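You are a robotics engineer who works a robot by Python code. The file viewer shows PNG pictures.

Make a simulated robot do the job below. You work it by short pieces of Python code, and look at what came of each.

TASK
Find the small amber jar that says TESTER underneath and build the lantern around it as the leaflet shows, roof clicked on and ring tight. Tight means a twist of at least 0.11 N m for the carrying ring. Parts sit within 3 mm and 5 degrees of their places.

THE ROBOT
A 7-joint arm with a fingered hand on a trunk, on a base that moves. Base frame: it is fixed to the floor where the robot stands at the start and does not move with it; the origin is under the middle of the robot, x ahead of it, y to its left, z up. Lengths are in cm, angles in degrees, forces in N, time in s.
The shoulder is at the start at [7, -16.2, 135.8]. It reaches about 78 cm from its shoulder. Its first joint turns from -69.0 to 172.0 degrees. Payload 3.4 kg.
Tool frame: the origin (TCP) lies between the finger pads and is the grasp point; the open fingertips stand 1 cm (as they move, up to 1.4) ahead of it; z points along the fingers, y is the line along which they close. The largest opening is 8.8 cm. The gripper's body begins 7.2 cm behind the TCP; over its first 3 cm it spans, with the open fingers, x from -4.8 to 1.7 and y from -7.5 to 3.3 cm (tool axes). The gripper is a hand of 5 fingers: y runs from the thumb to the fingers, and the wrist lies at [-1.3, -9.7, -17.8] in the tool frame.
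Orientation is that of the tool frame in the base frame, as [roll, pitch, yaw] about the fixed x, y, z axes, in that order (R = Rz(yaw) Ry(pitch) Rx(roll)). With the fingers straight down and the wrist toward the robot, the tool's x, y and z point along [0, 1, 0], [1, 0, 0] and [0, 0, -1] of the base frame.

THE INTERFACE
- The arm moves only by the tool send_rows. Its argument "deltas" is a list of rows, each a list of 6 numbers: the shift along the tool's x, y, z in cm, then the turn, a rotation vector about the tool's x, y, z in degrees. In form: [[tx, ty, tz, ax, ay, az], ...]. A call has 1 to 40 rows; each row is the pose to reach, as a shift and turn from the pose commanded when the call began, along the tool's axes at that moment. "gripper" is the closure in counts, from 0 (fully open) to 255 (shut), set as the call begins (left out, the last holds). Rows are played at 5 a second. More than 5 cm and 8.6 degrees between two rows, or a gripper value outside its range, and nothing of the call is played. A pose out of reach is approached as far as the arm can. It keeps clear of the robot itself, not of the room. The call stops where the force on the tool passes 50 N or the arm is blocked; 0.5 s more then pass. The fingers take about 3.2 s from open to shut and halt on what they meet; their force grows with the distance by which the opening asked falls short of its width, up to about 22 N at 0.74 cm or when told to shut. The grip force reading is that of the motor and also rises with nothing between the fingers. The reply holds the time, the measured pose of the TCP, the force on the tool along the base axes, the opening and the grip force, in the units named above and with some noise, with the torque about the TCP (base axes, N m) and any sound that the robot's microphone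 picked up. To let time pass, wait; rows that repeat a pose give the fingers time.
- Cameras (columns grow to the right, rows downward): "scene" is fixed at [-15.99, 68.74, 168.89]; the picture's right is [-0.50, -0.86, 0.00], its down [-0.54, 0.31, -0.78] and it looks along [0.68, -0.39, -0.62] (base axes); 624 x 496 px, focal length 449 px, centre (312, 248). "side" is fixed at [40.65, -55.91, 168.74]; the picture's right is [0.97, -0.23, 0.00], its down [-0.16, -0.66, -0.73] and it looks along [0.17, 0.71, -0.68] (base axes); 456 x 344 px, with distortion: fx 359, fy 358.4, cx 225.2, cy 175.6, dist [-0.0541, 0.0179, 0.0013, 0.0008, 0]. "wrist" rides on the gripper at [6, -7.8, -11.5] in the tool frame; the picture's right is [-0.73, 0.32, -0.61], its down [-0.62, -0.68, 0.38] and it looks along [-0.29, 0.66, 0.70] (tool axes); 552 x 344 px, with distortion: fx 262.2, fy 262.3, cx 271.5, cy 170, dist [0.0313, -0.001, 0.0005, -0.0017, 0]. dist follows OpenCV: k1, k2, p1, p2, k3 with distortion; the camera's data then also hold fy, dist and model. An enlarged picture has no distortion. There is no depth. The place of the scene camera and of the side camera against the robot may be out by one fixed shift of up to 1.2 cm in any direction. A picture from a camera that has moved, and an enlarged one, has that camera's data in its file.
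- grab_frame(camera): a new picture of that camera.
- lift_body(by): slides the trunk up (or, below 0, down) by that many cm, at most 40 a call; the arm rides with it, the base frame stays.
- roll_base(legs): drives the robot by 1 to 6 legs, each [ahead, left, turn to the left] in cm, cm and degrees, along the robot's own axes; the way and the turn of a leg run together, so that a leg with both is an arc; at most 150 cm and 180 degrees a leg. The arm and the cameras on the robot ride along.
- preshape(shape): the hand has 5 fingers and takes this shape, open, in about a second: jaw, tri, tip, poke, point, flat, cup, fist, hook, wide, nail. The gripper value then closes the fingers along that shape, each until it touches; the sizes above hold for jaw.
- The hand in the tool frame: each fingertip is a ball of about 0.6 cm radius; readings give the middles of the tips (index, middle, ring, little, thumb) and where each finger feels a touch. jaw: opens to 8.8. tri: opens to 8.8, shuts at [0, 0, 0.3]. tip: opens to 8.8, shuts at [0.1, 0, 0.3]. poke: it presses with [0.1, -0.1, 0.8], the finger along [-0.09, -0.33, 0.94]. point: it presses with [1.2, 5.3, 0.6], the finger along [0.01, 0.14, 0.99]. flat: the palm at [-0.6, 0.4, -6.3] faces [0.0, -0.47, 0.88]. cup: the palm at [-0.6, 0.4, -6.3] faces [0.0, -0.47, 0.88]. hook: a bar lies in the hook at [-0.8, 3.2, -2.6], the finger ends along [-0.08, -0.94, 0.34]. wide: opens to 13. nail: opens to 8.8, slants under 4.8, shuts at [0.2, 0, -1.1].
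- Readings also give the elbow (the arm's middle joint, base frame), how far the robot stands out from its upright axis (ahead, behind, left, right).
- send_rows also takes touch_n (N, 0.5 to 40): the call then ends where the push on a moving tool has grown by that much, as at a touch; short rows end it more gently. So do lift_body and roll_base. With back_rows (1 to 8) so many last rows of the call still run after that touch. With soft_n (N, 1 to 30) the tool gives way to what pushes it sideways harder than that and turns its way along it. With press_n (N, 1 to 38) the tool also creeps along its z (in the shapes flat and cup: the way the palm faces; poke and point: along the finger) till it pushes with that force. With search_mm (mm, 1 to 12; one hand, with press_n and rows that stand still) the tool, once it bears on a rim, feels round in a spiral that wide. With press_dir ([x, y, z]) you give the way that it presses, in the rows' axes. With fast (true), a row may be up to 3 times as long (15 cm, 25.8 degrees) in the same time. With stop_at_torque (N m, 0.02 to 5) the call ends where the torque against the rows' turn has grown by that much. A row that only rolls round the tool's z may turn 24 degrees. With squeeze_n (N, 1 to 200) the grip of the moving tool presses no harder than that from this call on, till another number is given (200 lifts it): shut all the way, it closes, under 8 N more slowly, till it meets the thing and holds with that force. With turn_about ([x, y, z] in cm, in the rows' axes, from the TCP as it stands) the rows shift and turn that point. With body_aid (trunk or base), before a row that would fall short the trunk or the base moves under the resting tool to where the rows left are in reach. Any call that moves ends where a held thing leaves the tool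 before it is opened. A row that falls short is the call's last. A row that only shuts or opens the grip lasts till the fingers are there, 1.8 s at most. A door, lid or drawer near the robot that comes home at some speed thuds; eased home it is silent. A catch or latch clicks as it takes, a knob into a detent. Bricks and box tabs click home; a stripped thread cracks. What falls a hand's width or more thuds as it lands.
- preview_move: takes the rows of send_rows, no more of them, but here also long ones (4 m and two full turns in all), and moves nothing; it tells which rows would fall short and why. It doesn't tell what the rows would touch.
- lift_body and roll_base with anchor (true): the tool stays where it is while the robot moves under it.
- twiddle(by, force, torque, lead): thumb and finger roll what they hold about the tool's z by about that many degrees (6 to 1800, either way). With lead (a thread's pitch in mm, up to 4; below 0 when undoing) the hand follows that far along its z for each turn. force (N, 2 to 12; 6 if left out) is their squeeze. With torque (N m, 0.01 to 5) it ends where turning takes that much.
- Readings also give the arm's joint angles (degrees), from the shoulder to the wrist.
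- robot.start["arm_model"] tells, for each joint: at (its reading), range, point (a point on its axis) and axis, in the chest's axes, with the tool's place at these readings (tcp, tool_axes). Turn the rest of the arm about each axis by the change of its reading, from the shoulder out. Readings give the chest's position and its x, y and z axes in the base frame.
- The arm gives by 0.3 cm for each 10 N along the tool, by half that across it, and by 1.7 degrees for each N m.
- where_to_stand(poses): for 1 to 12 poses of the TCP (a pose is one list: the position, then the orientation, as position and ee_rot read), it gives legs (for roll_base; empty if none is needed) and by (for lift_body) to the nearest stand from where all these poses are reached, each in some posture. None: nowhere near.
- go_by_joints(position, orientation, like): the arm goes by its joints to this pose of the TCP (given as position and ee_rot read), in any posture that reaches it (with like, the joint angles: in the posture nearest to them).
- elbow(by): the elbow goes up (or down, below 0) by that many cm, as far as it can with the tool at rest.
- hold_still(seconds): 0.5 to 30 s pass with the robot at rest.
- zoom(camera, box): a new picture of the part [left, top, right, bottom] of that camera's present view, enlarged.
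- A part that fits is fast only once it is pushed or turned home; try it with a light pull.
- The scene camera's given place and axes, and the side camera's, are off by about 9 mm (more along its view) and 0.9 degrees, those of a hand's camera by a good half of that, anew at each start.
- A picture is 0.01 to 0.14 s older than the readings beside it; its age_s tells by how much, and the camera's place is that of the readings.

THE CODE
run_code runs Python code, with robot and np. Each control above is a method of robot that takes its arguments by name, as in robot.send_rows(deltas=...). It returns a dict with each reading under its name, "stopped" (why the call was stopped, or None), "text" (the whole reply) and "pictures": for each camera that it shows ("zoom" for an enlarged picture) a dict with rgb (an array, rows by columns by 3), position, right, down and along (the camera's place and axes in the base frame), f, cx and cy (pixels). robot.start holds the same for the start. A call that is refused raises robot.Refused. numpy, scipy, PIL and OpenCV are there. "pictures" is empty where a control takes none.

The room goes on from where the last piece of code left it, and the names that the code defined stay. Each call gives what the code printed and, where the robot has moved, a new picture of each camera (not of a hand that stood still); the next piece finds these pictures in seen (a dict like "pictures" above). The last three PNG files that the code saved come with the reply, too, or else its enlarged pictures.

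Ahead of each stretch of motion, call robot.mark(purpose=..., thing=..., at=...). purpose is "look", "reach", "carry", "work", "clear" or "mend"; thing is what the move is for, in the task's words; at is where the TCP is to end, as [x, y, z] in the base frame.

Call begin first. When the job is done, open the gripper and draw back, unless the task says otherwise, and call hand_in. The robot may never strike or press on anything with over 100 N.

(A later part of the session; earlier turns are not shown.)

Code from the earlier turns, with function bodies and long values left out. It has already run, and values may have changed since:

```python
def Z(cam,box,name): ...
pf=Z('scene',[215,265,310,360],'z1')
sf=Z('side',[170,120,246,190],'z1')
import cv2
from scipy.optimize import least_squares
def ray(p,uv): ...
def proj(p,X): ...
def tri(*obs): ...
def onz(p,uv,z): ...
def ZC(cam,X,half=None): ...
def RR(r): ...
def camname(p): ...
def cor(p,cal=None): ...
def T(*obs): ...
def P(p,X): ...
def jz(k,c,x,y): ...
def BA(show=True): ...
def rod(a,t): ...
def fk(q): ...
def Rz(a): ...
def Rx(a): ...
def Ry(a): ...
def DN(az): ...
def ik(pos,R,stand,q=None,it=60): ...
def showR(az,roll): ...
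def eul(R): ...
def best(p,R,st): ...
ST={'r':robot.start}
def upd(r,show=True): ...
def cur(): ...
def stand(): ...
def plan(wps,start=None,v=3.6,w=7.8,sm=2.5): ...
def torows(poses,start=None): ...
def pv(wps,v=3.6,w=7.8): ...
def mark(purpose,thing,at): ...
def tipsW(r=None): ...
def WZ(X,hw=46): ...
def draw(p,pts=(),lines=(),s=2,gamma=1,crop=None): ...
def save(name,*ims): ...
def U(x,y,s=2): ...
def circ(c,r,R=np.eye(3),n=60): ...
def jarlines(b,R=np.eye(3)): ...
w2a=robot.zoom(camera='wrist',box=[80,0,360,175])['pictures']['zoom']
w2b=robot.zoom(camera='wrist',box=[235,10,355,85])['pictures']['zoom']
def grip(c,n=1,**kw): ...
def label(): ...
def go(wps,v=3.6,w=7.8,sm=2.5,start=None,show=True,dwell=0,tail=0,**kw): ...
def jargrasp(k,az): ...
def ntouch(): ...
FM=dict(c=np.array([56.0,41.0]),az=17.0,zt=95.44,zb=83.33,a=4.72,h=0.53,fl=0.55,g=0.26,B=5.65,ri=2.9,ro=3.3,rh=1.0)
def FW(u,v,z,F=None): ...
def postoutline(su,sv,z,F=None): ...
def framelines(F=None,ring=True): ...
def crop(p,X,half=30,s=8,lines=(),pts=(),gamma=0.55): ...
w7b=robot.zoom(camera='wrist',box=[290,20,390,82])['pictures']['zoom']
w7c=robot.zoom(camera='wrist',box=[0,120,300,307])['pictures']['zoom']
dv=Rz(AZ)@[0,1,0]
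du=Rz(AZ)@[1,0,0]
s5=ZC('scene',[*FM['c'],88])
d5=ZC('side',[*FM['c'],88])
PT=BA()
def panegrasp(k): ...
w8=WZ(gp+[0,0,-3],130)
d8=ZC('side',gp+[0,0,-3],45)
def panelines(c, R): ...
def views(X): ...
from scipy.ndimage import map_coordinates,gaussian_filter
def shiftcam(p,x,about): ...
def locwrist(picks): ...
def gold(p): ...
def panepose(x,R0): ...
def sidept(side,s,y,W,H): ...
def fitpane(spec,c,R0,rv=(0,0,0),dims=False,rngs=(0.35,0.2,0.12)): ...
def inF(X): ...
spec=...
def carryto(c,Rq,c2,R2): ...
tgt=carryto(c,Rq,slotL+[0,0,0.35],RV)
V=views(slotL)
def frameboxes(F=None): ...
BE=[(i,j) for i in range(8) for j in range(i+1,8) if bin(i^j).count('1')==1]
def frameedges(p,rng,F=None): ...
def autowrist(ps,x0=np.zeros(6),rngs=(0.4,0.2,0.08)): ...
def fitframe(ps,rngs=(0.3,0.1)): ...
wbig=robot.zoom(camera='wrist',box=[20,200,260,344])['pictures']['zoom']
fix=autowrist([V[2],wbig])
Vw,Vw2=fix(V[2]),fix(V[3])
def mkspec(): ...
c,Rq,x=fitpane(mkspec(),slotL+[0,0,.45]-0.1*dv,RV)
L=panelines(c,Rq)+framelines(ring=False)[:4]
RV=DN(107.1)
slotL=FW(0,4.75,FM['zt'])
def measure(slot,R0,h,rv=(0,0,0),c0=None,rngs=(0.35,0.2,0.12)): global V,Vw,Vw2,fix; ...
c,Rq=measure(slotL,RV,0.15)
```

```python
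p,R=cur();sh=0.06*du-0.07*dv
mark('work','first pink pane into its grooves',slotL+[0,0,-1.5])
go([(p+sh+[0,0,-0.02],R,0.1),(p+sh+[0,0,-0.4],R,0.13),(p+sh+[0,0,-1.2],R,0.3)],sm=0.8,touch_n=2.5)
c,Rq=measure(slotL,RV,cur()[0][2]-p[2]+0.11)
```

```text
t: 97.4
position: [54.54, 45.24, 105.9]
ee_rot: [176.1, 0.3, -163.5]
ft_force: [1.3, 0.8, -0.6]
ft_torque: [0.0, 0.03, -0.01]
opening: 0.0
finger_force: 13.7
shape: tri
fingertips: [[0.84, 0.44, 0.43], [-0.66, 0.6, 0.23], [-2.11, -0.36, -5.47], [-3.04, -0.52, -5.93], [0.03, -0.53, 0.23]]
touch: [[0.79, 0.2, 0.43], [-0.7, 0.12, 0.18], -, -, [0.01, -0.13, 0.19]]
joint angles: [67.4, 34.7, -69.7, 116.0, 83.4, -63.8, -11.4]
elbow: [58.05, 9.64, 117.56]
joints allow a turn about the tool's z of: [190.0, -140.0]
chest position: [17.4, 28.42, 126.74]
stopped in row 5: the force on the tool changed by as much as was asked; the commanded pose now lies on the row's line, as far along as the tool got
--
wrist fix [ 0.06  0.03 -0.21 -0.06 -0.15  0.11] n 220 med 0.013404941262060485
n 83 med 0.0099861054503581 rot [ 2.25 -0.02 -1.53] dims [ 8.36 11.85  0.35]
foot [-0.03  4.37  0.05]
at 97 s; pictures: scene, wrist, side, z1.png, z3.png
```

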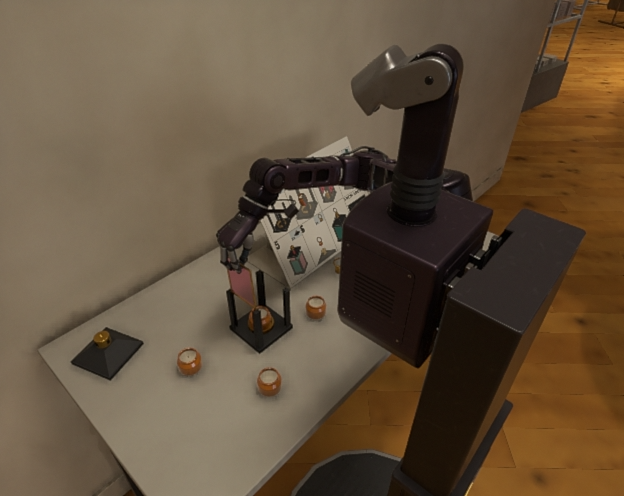

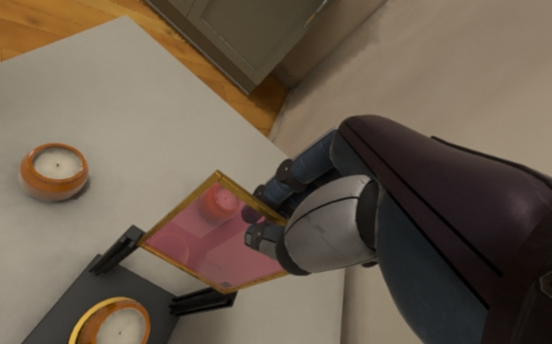

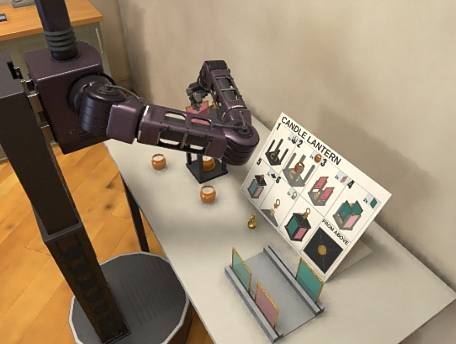

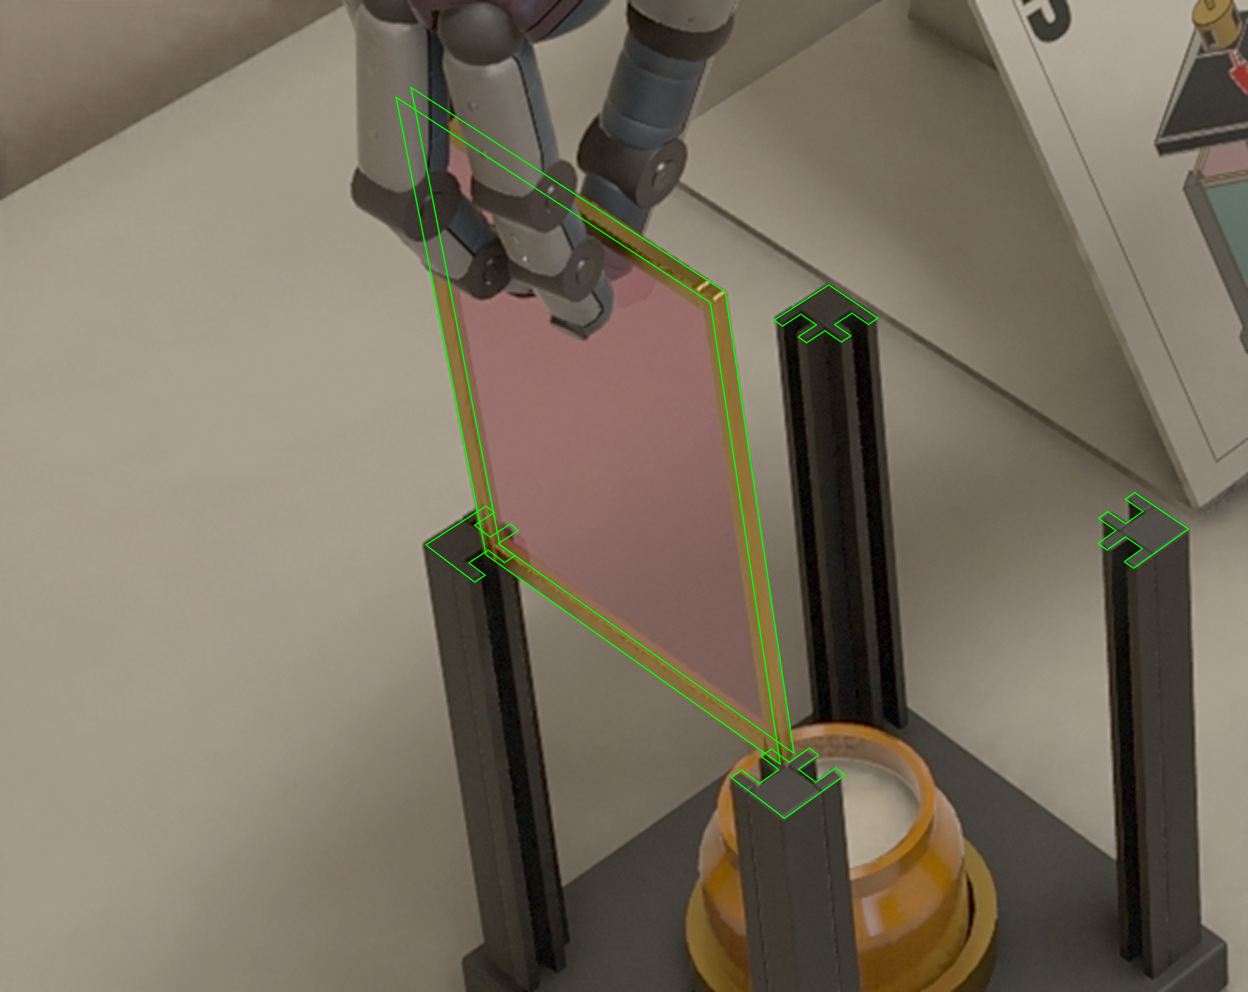

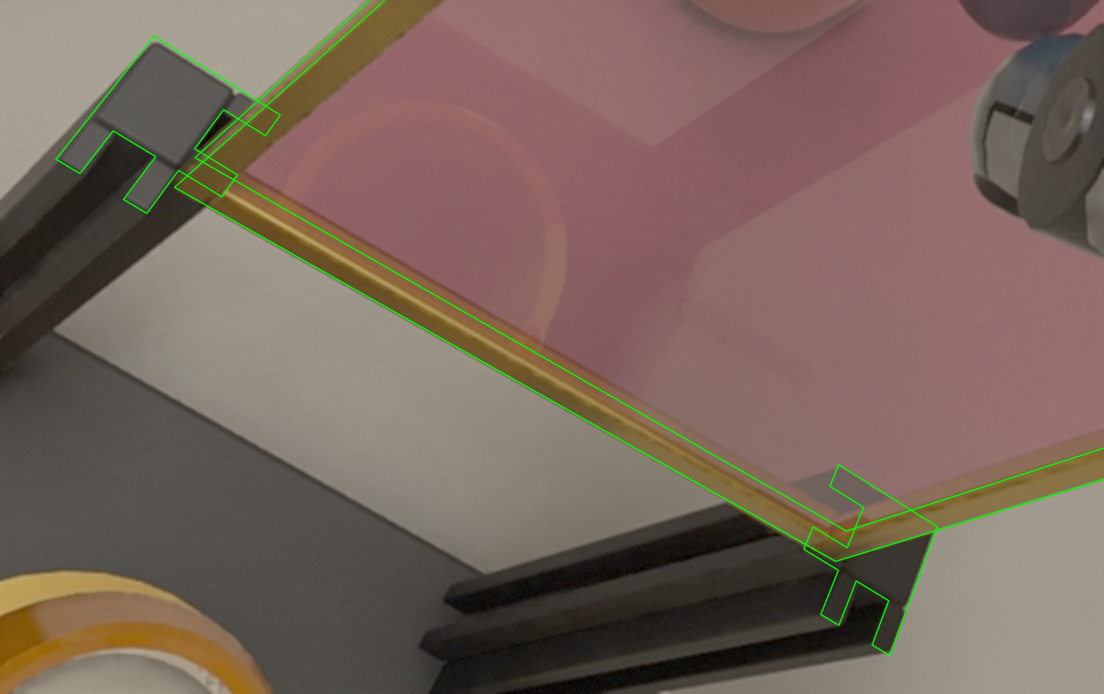

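```python
def corners(slot,R0,c=None,Rq=None,name='z2'):
    ims=[];ims2=[]
    for sg in(1,-1):
        X=slot+sg*4.2*R0[:,0];w=fix(WZ(X,46))
        L=framelines(ring=False)[:4]+(panelines(c,Rq) if c is not None else [])
        ims+=[crop(w,X,55,3,gamma=.5)[0],crop(V[0],X,27,6,gamma=.5)[0]];ims2+=[crop(w,X,55,3,L,gamma=.5)[0],crop(V[0],X,27,6,L,gamma=.5)[0]]
    f=lambda I:np.hstack([i[:324,:324] for i in I])
    save(name,np.vstack([f(ims),f(ims2)]))
corners(slotL,RV,c,Rq)
# size of the frame from silhouettes in several wrist views
def fitdims(groups):
    F0=dict(FM);ab=FW(0,0,100);xs=[np.zeros(6) for g in groups]
    out=[]
    for g in groups:
        fx=autowrist(g);out.append([(fx(p),frameedges(fx(p),0.08)) for p in g])
    out.append([(p,frameedges(p,0.1)) for p in(pf,s5)]);out.append([(p,frameedges(p,0.1)) for p in(sf,d5)])
    def f(z):
        r=[]
        for gi,g in enumerate(out):
            x=z[4+6*gi:10+6*gi];r+=[x/0.2]
            for p,M in g:
                l=(M[0]-[*FM['c'],0])@Rz(FM['az']);a=np.abs(l[:,:2]);post=(a.max(1)<5.4)[:,None]
                da=np.where(a>5.2,z[0],np.where(a<3.85,z[1],np.where(np.abs(a-4.275)<0.02,z[2],z[0]*0.5+z[2]*0.5)))
                l[:,:2]+=np.sign(l[:,:2])*np.where(post,da,np.where(a>5.6,z[3],0))
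                r.append(((P(shiftcam(p,x,ab),l@Rz(FM['az']).T+[*FM['c'],0]) if camname(p)=='wrist' else P(p,l@Rz(FM['az']).T+[*FM['c'],0]+x[:3]))-M[2]).__mul__(M[1]).sum(1)/M[3]/0.02)
        return np.concatenate(r)
    s=least_squares(f,np.zeros(4+6*len(out)),loss='cauchy');print('outer',5.26+s.x[0],'fin end',3.76+s.x[1],'inner',4.26+s.x[2],'B',5.65+s.x[3],s.x[-12:],np.median(np.abs(s.fun))*.02)
fitdims([[w2a,w2b],[w7c,w7b],[V[2],V[3]]])
```

```text
wrist fix [ 0.08  0.21 -0.13 -0.25 -0.13  0.06] n 190 med 0.011343026177385427
wrist fix [ 0.02 -0.03  0.   -0.06 -0.24  0.16] n 43 med 0.008213701674121273
wrist fix [ 0.1   0.05 -0.21 -0.15  0.07  0.17] n 161 med 0.00635643598319546
outer 5.294467548931113 fin end 3.8086872627080735 inner 4.301597297146713 B 5.668406098223021 [-0.11  0.08  0.16  0.   -0.    0.   -0.04 -0.03  0.1   0.    0.    0.  ] 0.009995944416935874
at 97 s; pictures: z2.png
```

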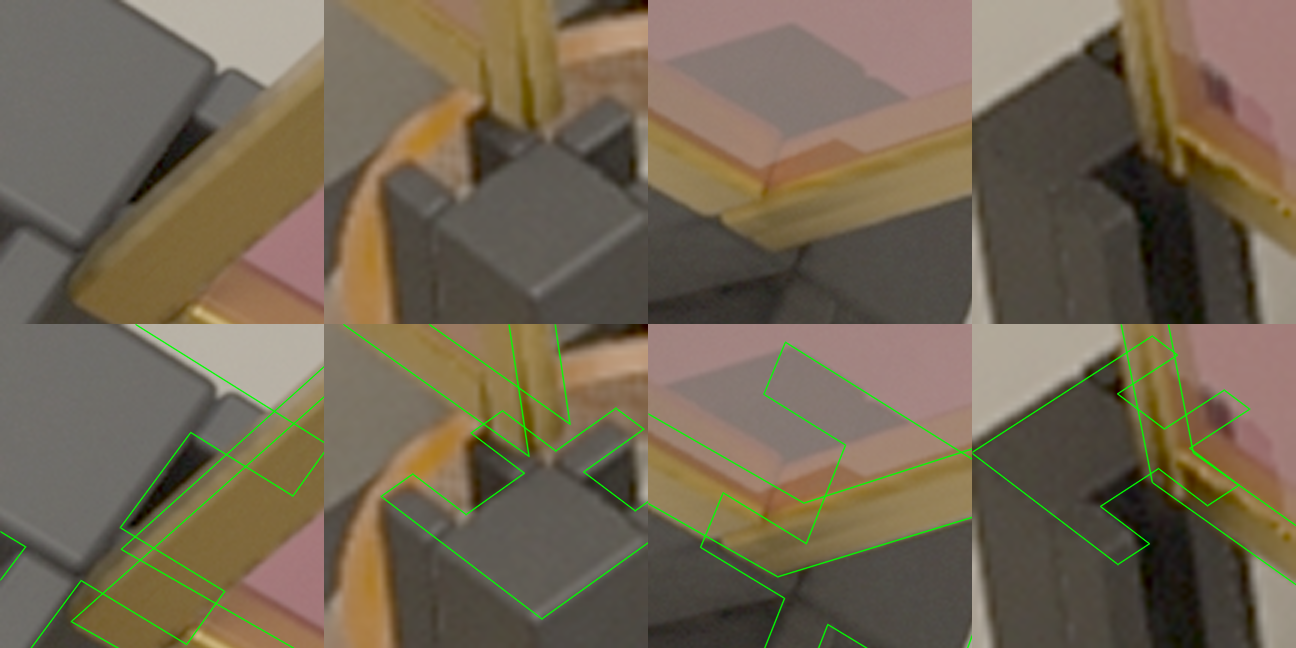

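```python
FM.update(a=4.8,B=5.68,g=0.25)
def fitframe(ps,rngs=(0.3,0.1),zfree=False):
    x=np.zeros(4)
    mk=lambda z:dict(FM,c=FM['c']+z[:2],az=FM['az']+z[2],zt=FM['zt']+z[3],zb=FM['zb']+z[3])
    for rng in rngs:
        F=mk(x);Ms=[frameedges(p,rng,F) for p in ps]
        def f(z):
            out=[z[3:]/(1 if zfree else 1e-4)]
            for p,M in zip(ps,Ms):
                if not M: continue
                X=(M[0]-[*F['c'],0])@Rz(z[2]-x[2]).T+[*mk(z)['c'],z[3]-x[3]];out.append(((P(p,X)-M[2])*M[1]).sum(1)/M[3]/0.02)
            return np.concatenate(out)
        s=least_squares(f,x,loss='cauchy',f_scale=max(1,rng/0.05));x=s.x
    print('frame moved',x,'n',len(s.fun),'med',np.median(np.abs(s.fun))*0.02);return mk(x)
FM.update(fitframe([s5,d5,pf,sf],zfree=True));fitframe([V[0]]);print(FM)
PW,PH,PTH=8.38,11.88,0.34
RV=DN(FM['az']+90);slotL=FW(0,4.8,FM['zt'])
c,Rq=measure(slotL,RV,0,(2.2,0,-1.5),c0=c)
p,R=cur()
mark('mend','first pink pane',p+[0,0,0.25])
go([(p+[0,0,0.3],R),carryto(c,Rq,slotL+[0,0,0.25],RV)],v=0.3,w=1.5,sm=1)
c,Rq=measure(slotL,RV,0.25);corners(slotL,RV,c,Rq)
```

```text
frame moved [-0.03  0.06 -0.17  0.05] n 890 med 0.012626694843824646
frame moved [ 0.  0. -0.  0.] n 188 med 0.009710375509206021
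{'c': array([55.93, 41.02]), 'az': np.float64(16.925334075927367), 'zt': np.float64(95.43083097275834), 'zb': np.float64(83.40918413277758), 'a': 4.8, 'h': 0.5, 'fl': 0.5, 'g': 0.25, 'B': 5.68, 'ri': 2.8, 'ro': 3.22, 'rh': 0.95}
wrist fix [-0.02  0.04 -0.    0.01 -0.23 -0.12] n 223 med 0.010589672738855634
n 83 med 0.009725003965706334 rot [ 1.9  -0.07 -1.42] dims [ 8.38 11.88  0.34]
foot [-0.08  4.38  0.06]
t: 98.4
position: [54.5, 45.44, 106.12]
ee_rot: [174.1, 0.2, -164.9]
ft_force: [-0.8, -0.6, -0.3]
ft_torque: [0.03, 0.0, -0.02]
opening: 0.0
finger_force: 13.7
shape: tri
fingertips: [[0.84, 0.44, 0.43], [-0.85, 0.58, 0.31], [-2.11, -0.36, -5.47], [-3.04, -0.52, -5.93], [0.08, -0.54, 0.2]]
touch: [[0.8, 0.2, 0.4], [-0.8, 0.18, 0.34], -, -, [0.12, -0.11, 0.27]]
joint angles: [66.4, 35.4, -69.0, 116.6, 82.7, -62.1, -10.7]
elbow: [58.21, 9.32, 117.02]
joints allow a turn about the tool's z of: [200.0, -140.0]
chest position: [17.41, 28.42, 126.75]
--
wrist fix [-0.08 -0.01  0.13 -0.08 -0.27  0.09] n 233 med 0.010146348440657675
n 82 med 0.009757064572302574 rot [ 0.69 -0.2   0.58] dims [ 8.38 11.88  0.34]
foot [0.03 4.7  0.22]
at 98 s; pictures: scene, wrist, side, z1.png, z3.png, z2.png
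```

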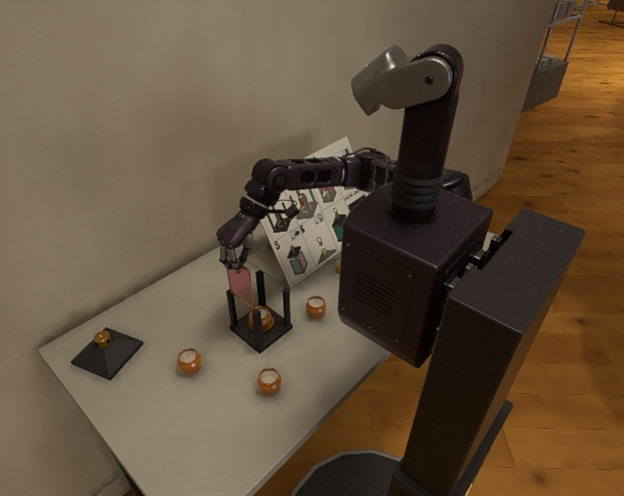

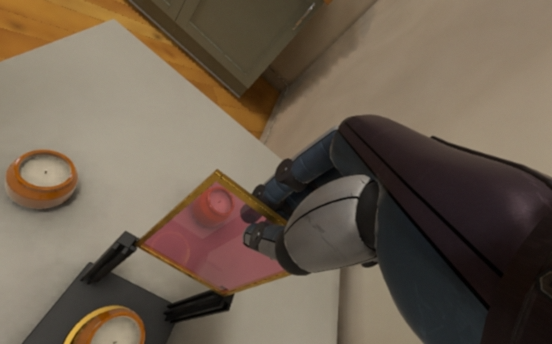

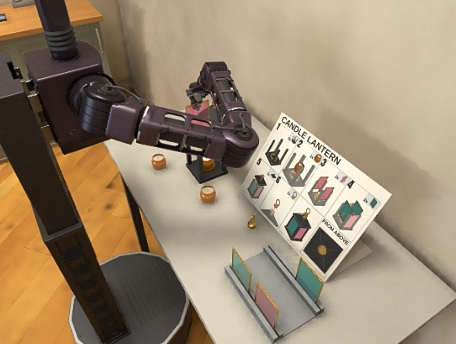

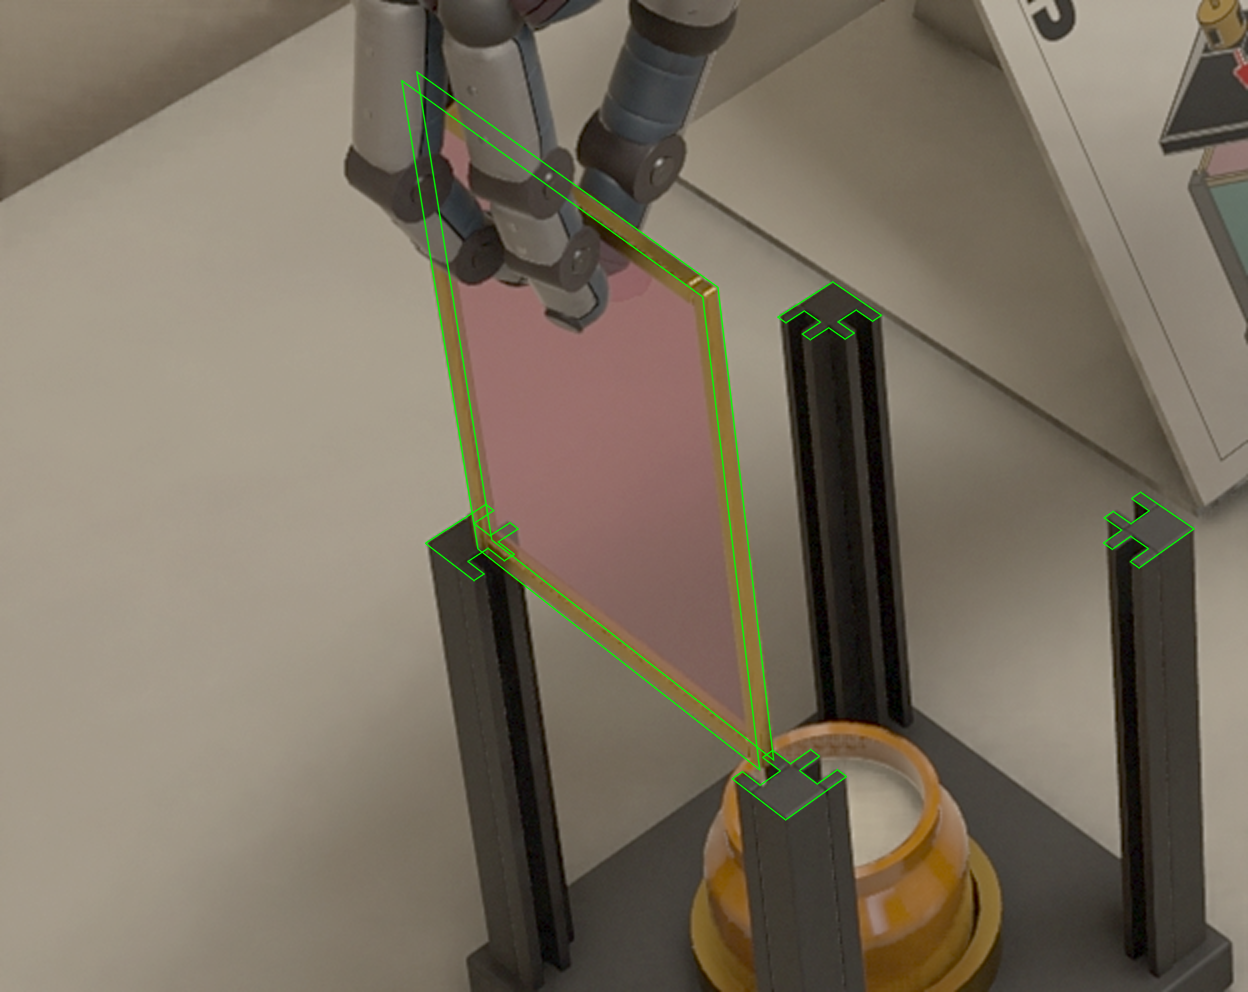

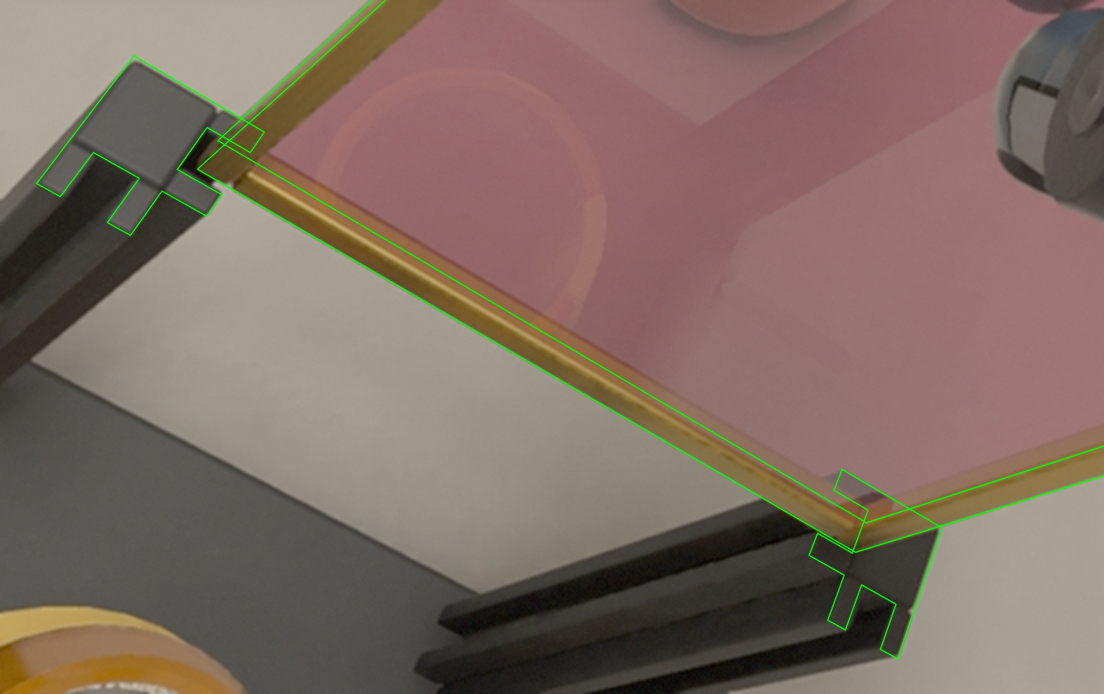

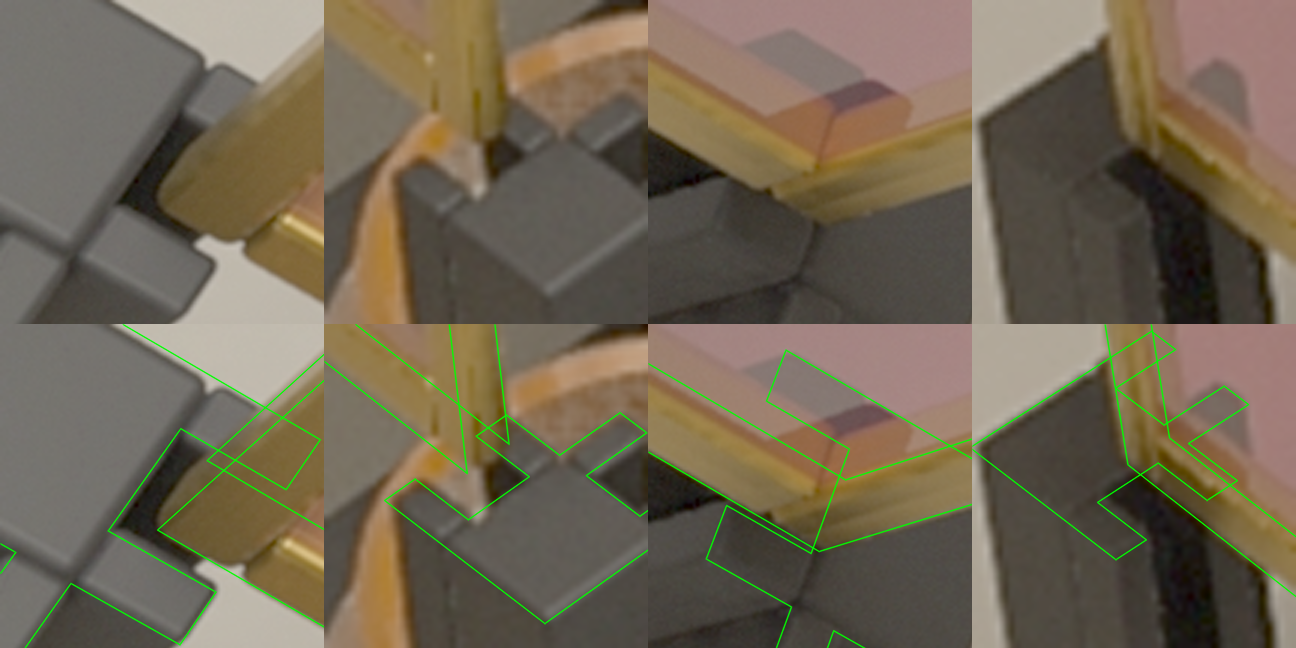

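```python
go([carryto(c,Rq,slotL+[0,0,0.12]-0.015*dv,RV@Rx(0.4))],v=0.3,w=1.5,sm=1)
c,Rq=measure(slotL,RV,0.12);corners(slotL,RV,c,Rq)
import os
def only(*keep):
    for n in('z1','z2','z3'):
        if n not in keep and os.path.exists(n+'.png'): os.remove(n+'.png')
only('z2')
```

```text
t: 98.9
position: [54.47, 45.55, 105.79]
ee_rot: [174.1, 0.3, -164.4]
ft_force: [0.9, -0.1, 0.0]
ft_torque: [-0.02, 0.01, 0.02]
opening: 0.0
finger_force: 14.6
shape: tri
fingertips: [[0.84, 0.44, 0.43], [-0.85, 0.58, 0.31], [-2.11, -0.36, -5.47], [-3.04, -0.52, -5.93], [0.08, -0.54, 0.2]]
touch: [[0.84, 0.25, 0.45], [-0.76, 0.19, 0.31], -, -, [0.13, -0.15, 0.27]]
joint angles: [66.4, 35.3, -69.0, 116.3, 83.1, -62.1, -11.4]
elbow: [58.21, 9.32, 117.02]
joints allow a turn about the tool's z of: [200.0, -140.0]
chest position: [17.41, 28.42, 126.75]
--
wrist fix [-0.09  0.04  0.2   0.03 -0.24 -0.19] n 227 med 0.010185180505953064
n 83 med 0.008622025341281354 rot [ 0.65 -0.26  0.23] dims [ 8.38 11.88  0.34]
foot [0.02 4.73 0.14]
at 99 s; pictures: scene, wrist, side, z2.png
```

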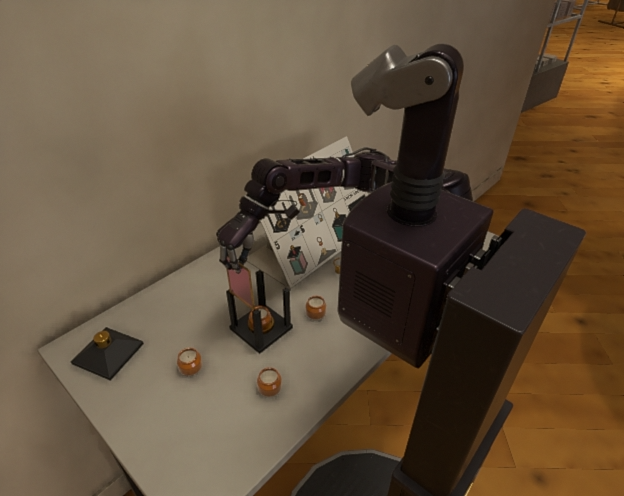

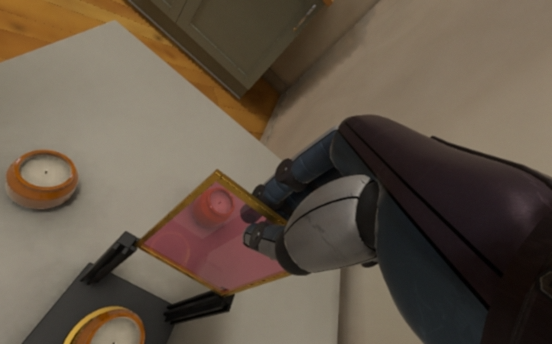

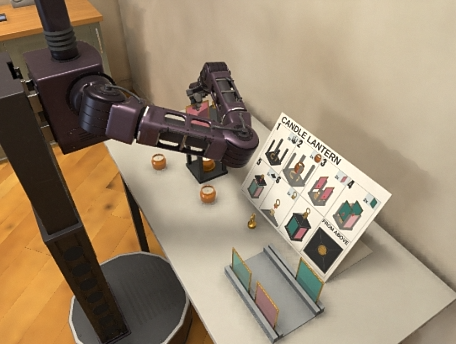

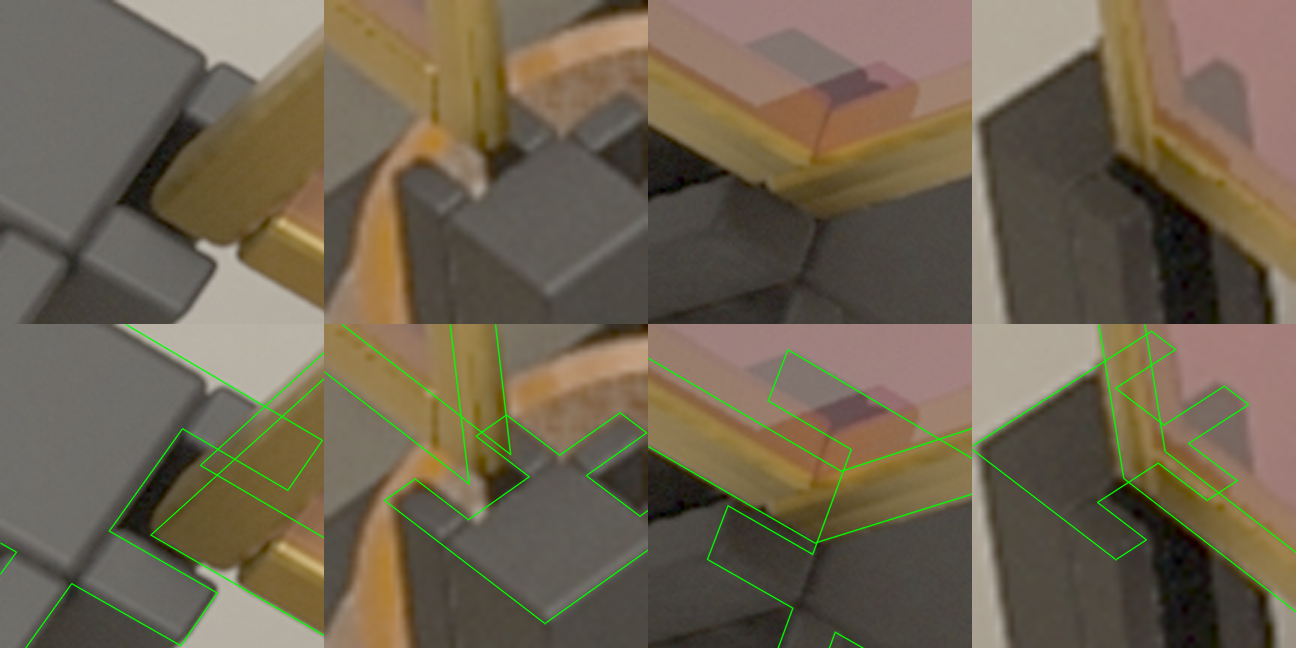

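```python
p,R=cur();sh=-0.02*du+0.065*dv
mark('work','first pink pane into its grooves',slotL+[0,0,-1.5])
go([(p+sh+[0,0,-0.02],R,0.08),(p+sh+[0,0,-0.3],R,0.1),(p+sh+[0,0,-1.2],R,0.3)],sm=0.8,touch_n=2.0)
c,Rq=measure(slotL,RV,0.05 if ST['r']['stopped'] else -1.06);corners(slotL,RV,c,Rq);only('z2')
```

```text
t: 101.2
position: [54.3, 45.5, 104.73]
ee_rot: [174.1, 0.3, -164.5]
ft_force: [0.1, 0.2, -0.8]
ft_torque: [-0.02, -0.01, -0.04]
opening: 0.0
finger_force: 13.6
shape: tri
fingertips: [[0.84, 0.44, 0.43], [-0.71, 0.51, 0.3], [-2.11, -0.36, -5.47], [-3.04, -0.52, -5.93], [0.1, -0.57, 0.17]]
touch: [[0.77, 0.09, 0.28], [-0.72, 0.24, 0.25], -, -, [0.09, -0.22, 0.31]]
joint angles: [64.8, 35.4, -69.7, 116.2, 81.6, -61.0, -12.0]
elbow: [57.37, 9.12, 116.45]
joints allow a turn about the tool's z of: [200.0, -150.0]
chest position: [17.41, 28.43, 126.75]
--
wrist fix [-0.07 -0.01  0.16 -0.02 -0.13 -0.02] n 214 med 0.010418044288964546
n 80 med 0.013907513569114818 rot [ 0.24 -0.61 -0.41] dims [ 8.38 11.88  0.34]
foot [-0.05  4.81 -1.15]
at 101 s; pictures: scene, wrist, side, z2.png
```

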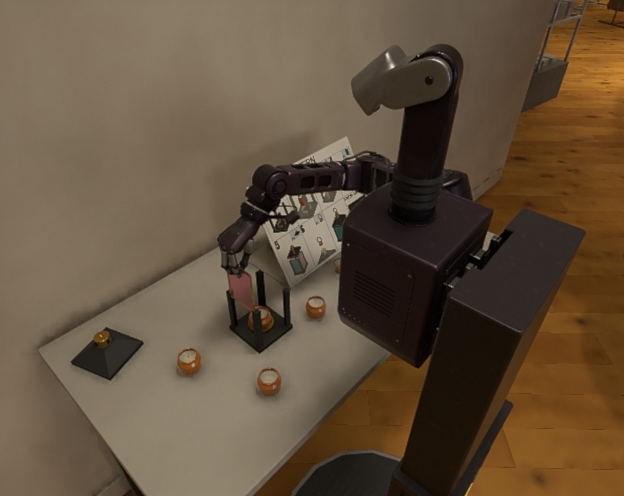

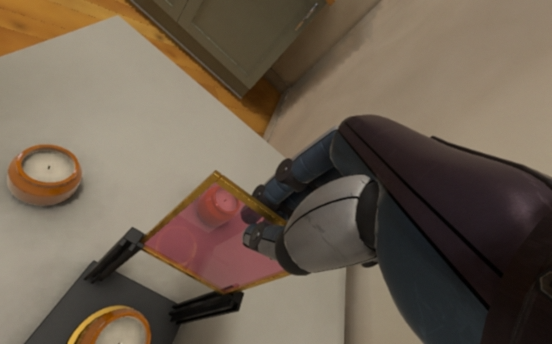

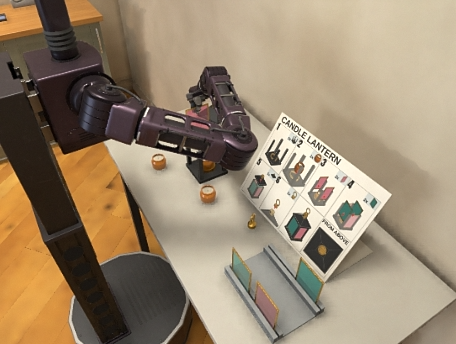

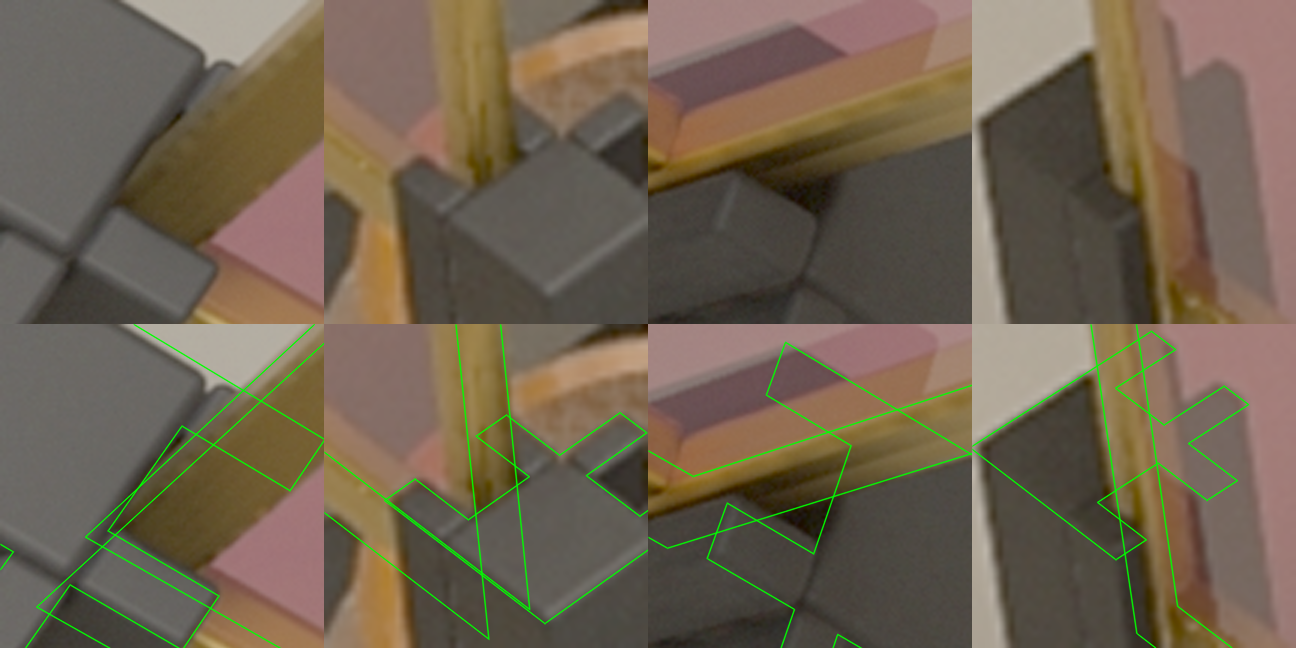

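```python
def slide(c,Rq,slot,R0):
    a=carryto(c,Rq,slot+[0,0,-3],R0)
    go([(a[0],a[1],0.5),(a[0]+[0,0,-8.5],a[1],0.5),(a[0]+[0,0,-9.3],a[1],0.16)],sm=1,touch_n=3.5)
    print('expected z',a[0][2]-9.0)
slide(c,Rq,slotL,RV)
s6=ZC('scene',[*FM['c'],90]);fitframe([s6]);save('z1',draw(s6,lines=panelines(slotL+[0,0,-12.0],RV)+framelines(ring=False),gamma=.6))
```

```text
t: 107.3
position: [54.5, 45.41, 93.91]
ee_rot: [173.7, -0.8, -164.4]
ft_force: [2.4, 1.0, 0.6]
ft_torque: [0.0, -0.04, -0.05]
opening: 0.0
finger_force: 13.8
shape: tri
fingertips: [[0.88, 0.38, 0.32], [-0.63, 0.5, 0.29], [-2.11, -0.36, -5.47], [-3.04, -0.52, -5.93], [0.2, -0.58, 0.2]]
touch: [[0.86, 0.02, 0.28], [-0.61, 0.18, 0.22], -, -, [0.2, -0.23, 0.31]]
joint angles: [52.8, 34.3, -74.4, 106.9, 75.6, -51.5, -23.3]
elbow: [54.87, 8.7, 110.89]
joints allow a turn about the tool's z of: [60.0, -160.0]
chest position: [17.43, 28.42, 126.75]
stopped in row 27: the force on the tool changed by as much as was asked; the commanded pose now lies on the row's line, as far along as the tool got
--
expected z 93.8837297675355
frame moved [-0.02  0.    0.1   0.  ] n 142 med 0.009579429206147135
at 107 s; pictures: scene, wrist, side, z1.png
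```

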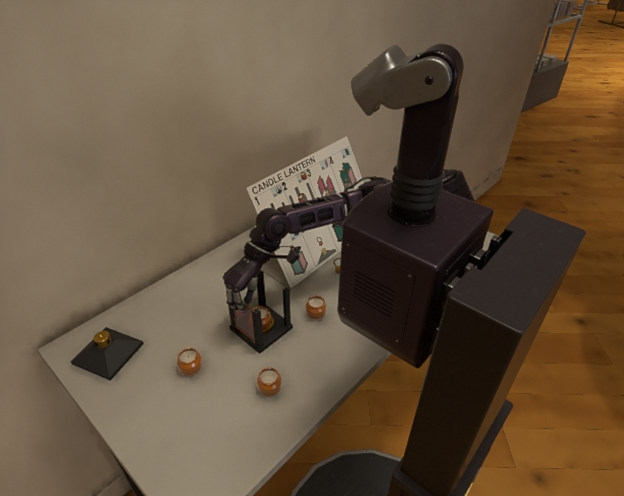

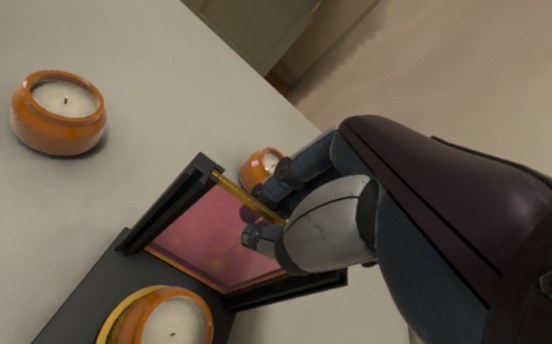

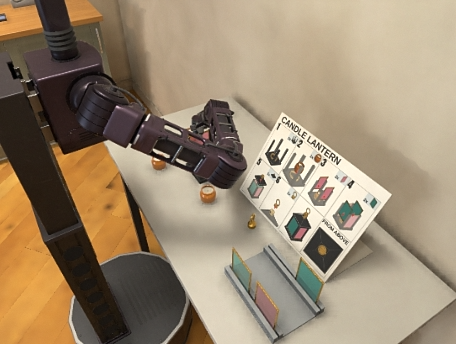

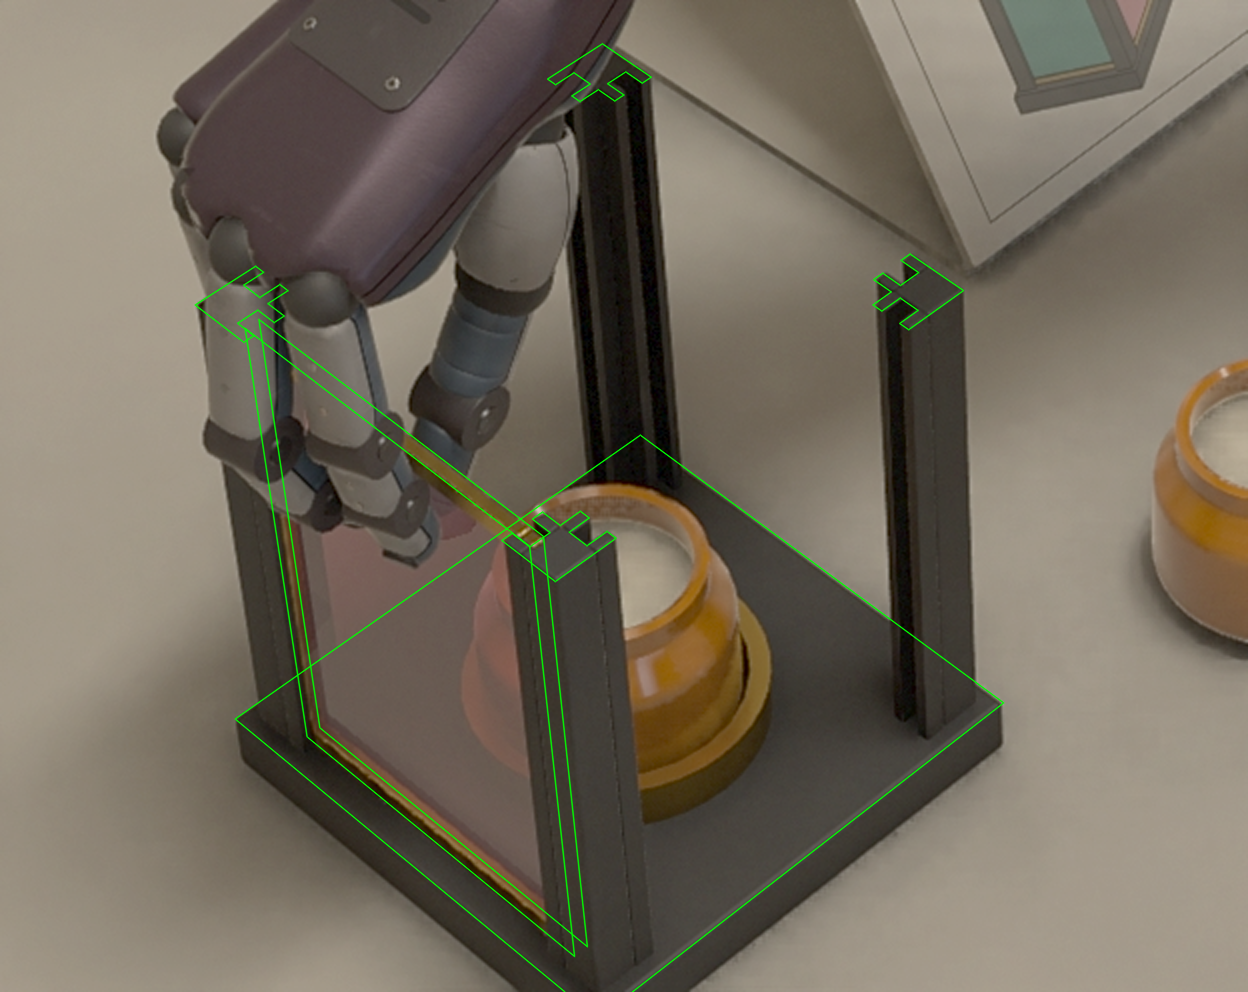

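```python
p,R=cur();gp,Rp=panegrasp('pinknear');print(gp)
wps=[(p+[0,0,3],R,2),(p+[0,0,7]-2*dv,R),(gp+[0,0,8]+4*dv,Rp),(gp+[0,0,3.2],Rp)]
pv(wps+[(gp,Rp)])
q=ST['r']['joint angles']
for pp_,RR_ in plan(wps)[::3]:
    q=ik(pp_,RR_,stand(),q,it=11)[0];print(q.round())
```

```text
[ 58.94 -18.04  93.19]
24 rows: every row is in reach
fingertips at the last pose, as now bent (base frame): [[58.8, -17.0, 92.8], [59.3, -18.4, 92.8], [58.9, -20.1, 98.6], [59.0, -21.1, 99.0], [58.0, -18.0, 92.8]]
[ 53.  35. -74. 107.  77. -52. -24.]
[ 58.  40. -71. 115.  80. -56. -19.]
[ 54.  60. -68. 129.  78. -51.  -8.]
[ 47.  84. -66. 136.  78. -39.  -5.]
[ 41. 104. -71. 134.  87. -22. -11.]
[ 48. 116. -84. 126. 112. -17. -33.]
[ 57. 121. -94. 113. 126. -21. -44.]
[  70.  118. -105.   95.  132.  -26.  -51.]
at 107 s; pictures: scene, wrist, side
```

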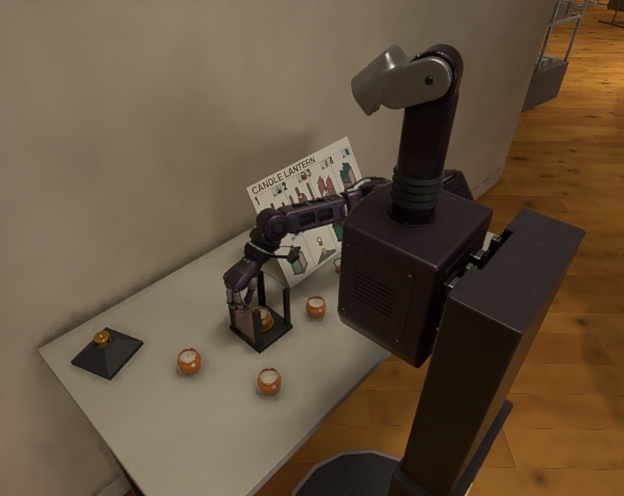

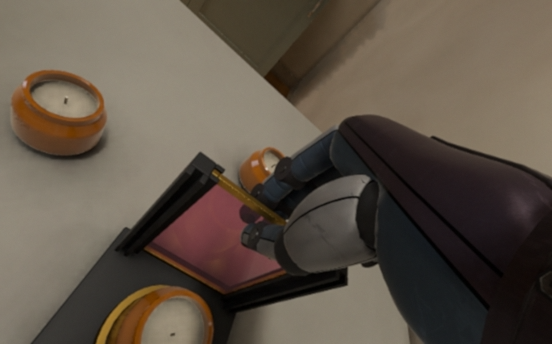

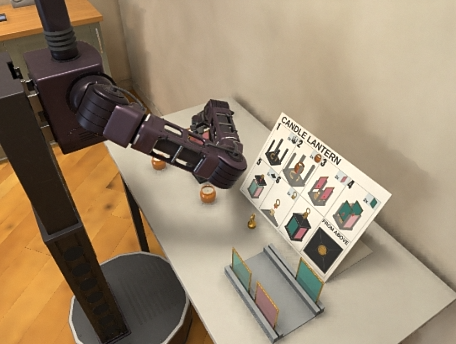

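```python
mark('clear','first pink pane',p+[0,0,7])
grip(185)
mark('reach','second pink pane',gp)
gp=gp-0.15*dv
go([(p+[0,0,3],R,2),(p+[0,0,7]-2*dv,R),(gp+[0,0,8]+3*dv,Rp),(gp+[0,0,4.5],Rp),(gp,Rp,1.0)])
def lookpane(k):
    global w8,d8
    w8=WZ(gp+[0,0,-3],130);d8=ZC('side',gp+[0,0,-3],45)
    save('z2',draw(w8,[PT[k+'L'],*tipsW()],gamma=.7));save('z3',draw(d8,[PT[k+'R'],*tipsW()],gamma=.8))
lookpane('pinknear')
s5=ZC('scene',[*FM['c'],90]);d5=ZC('side',[*FM['c'],90]);F1=fitframe([s5,d5])
```

```text
t: 108.8
position: [54.26, 45.42, 93.81]
ee_rot: [173.7, -0.9, -164.4]
ft_force: [0.4, -0.3, -0.6]
mean force: [0.63, 0.29, 0.21]
ft_torque: [0.02, 0.01, 0.0]
opening: 2.42
finger_force: 0.1
shape: tri
fingertips: [[0.72, 1.84, 0.31], [-0.67, 1.78, 0.24], [-2.16, -0.53, -4.82], [-3.08, -0.67, -5.31], [0.04, -1.92, 0.27]]
joint angles: [52.7, 34.3, -74.4, 107.0, 75.6, -51.5, -23.2]
elbow: [54.87, 8.7, 110.89]
joints allow a turn about the tool's z of: [60.0, -160.0]
chest position: [17.39, 28.41, 126.75]
--
t: 115.4
position: [58.95, -18.14, 93.11]
ee_rot: [179.6, 0.1, 106.7]
ft_force: [0.0, 0.1, -0.5]
ft_torque: [-0.02, 0.02, -0.03]
opening: 2.42
finger_force: 0.0
shape: tri
fingertips: [[0.72, 1.84, 0.31], [-0.67, 1.78, 0.24], [-2.08, -0.63, -4.71], [-3.01, -0.7, -5.21], [0.04, -1.92, 0.27]]
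joint angles: [84.0, 113.5, -121.6, 86.4, 136.8, -24.4, -60.4]
elbow: [29.51, -15.51, 126.22]
joints allow a turn about the tool's z of: [20.0, -60.0]
chest position: [17.23, 28.16, 126.81]
--
frame moved [ 0.   -0.    0.01  0.  ] n 409 med 0.010154587203620303
at 115 s; pictures: scene, wrist, side, z2.png, z3.png
```

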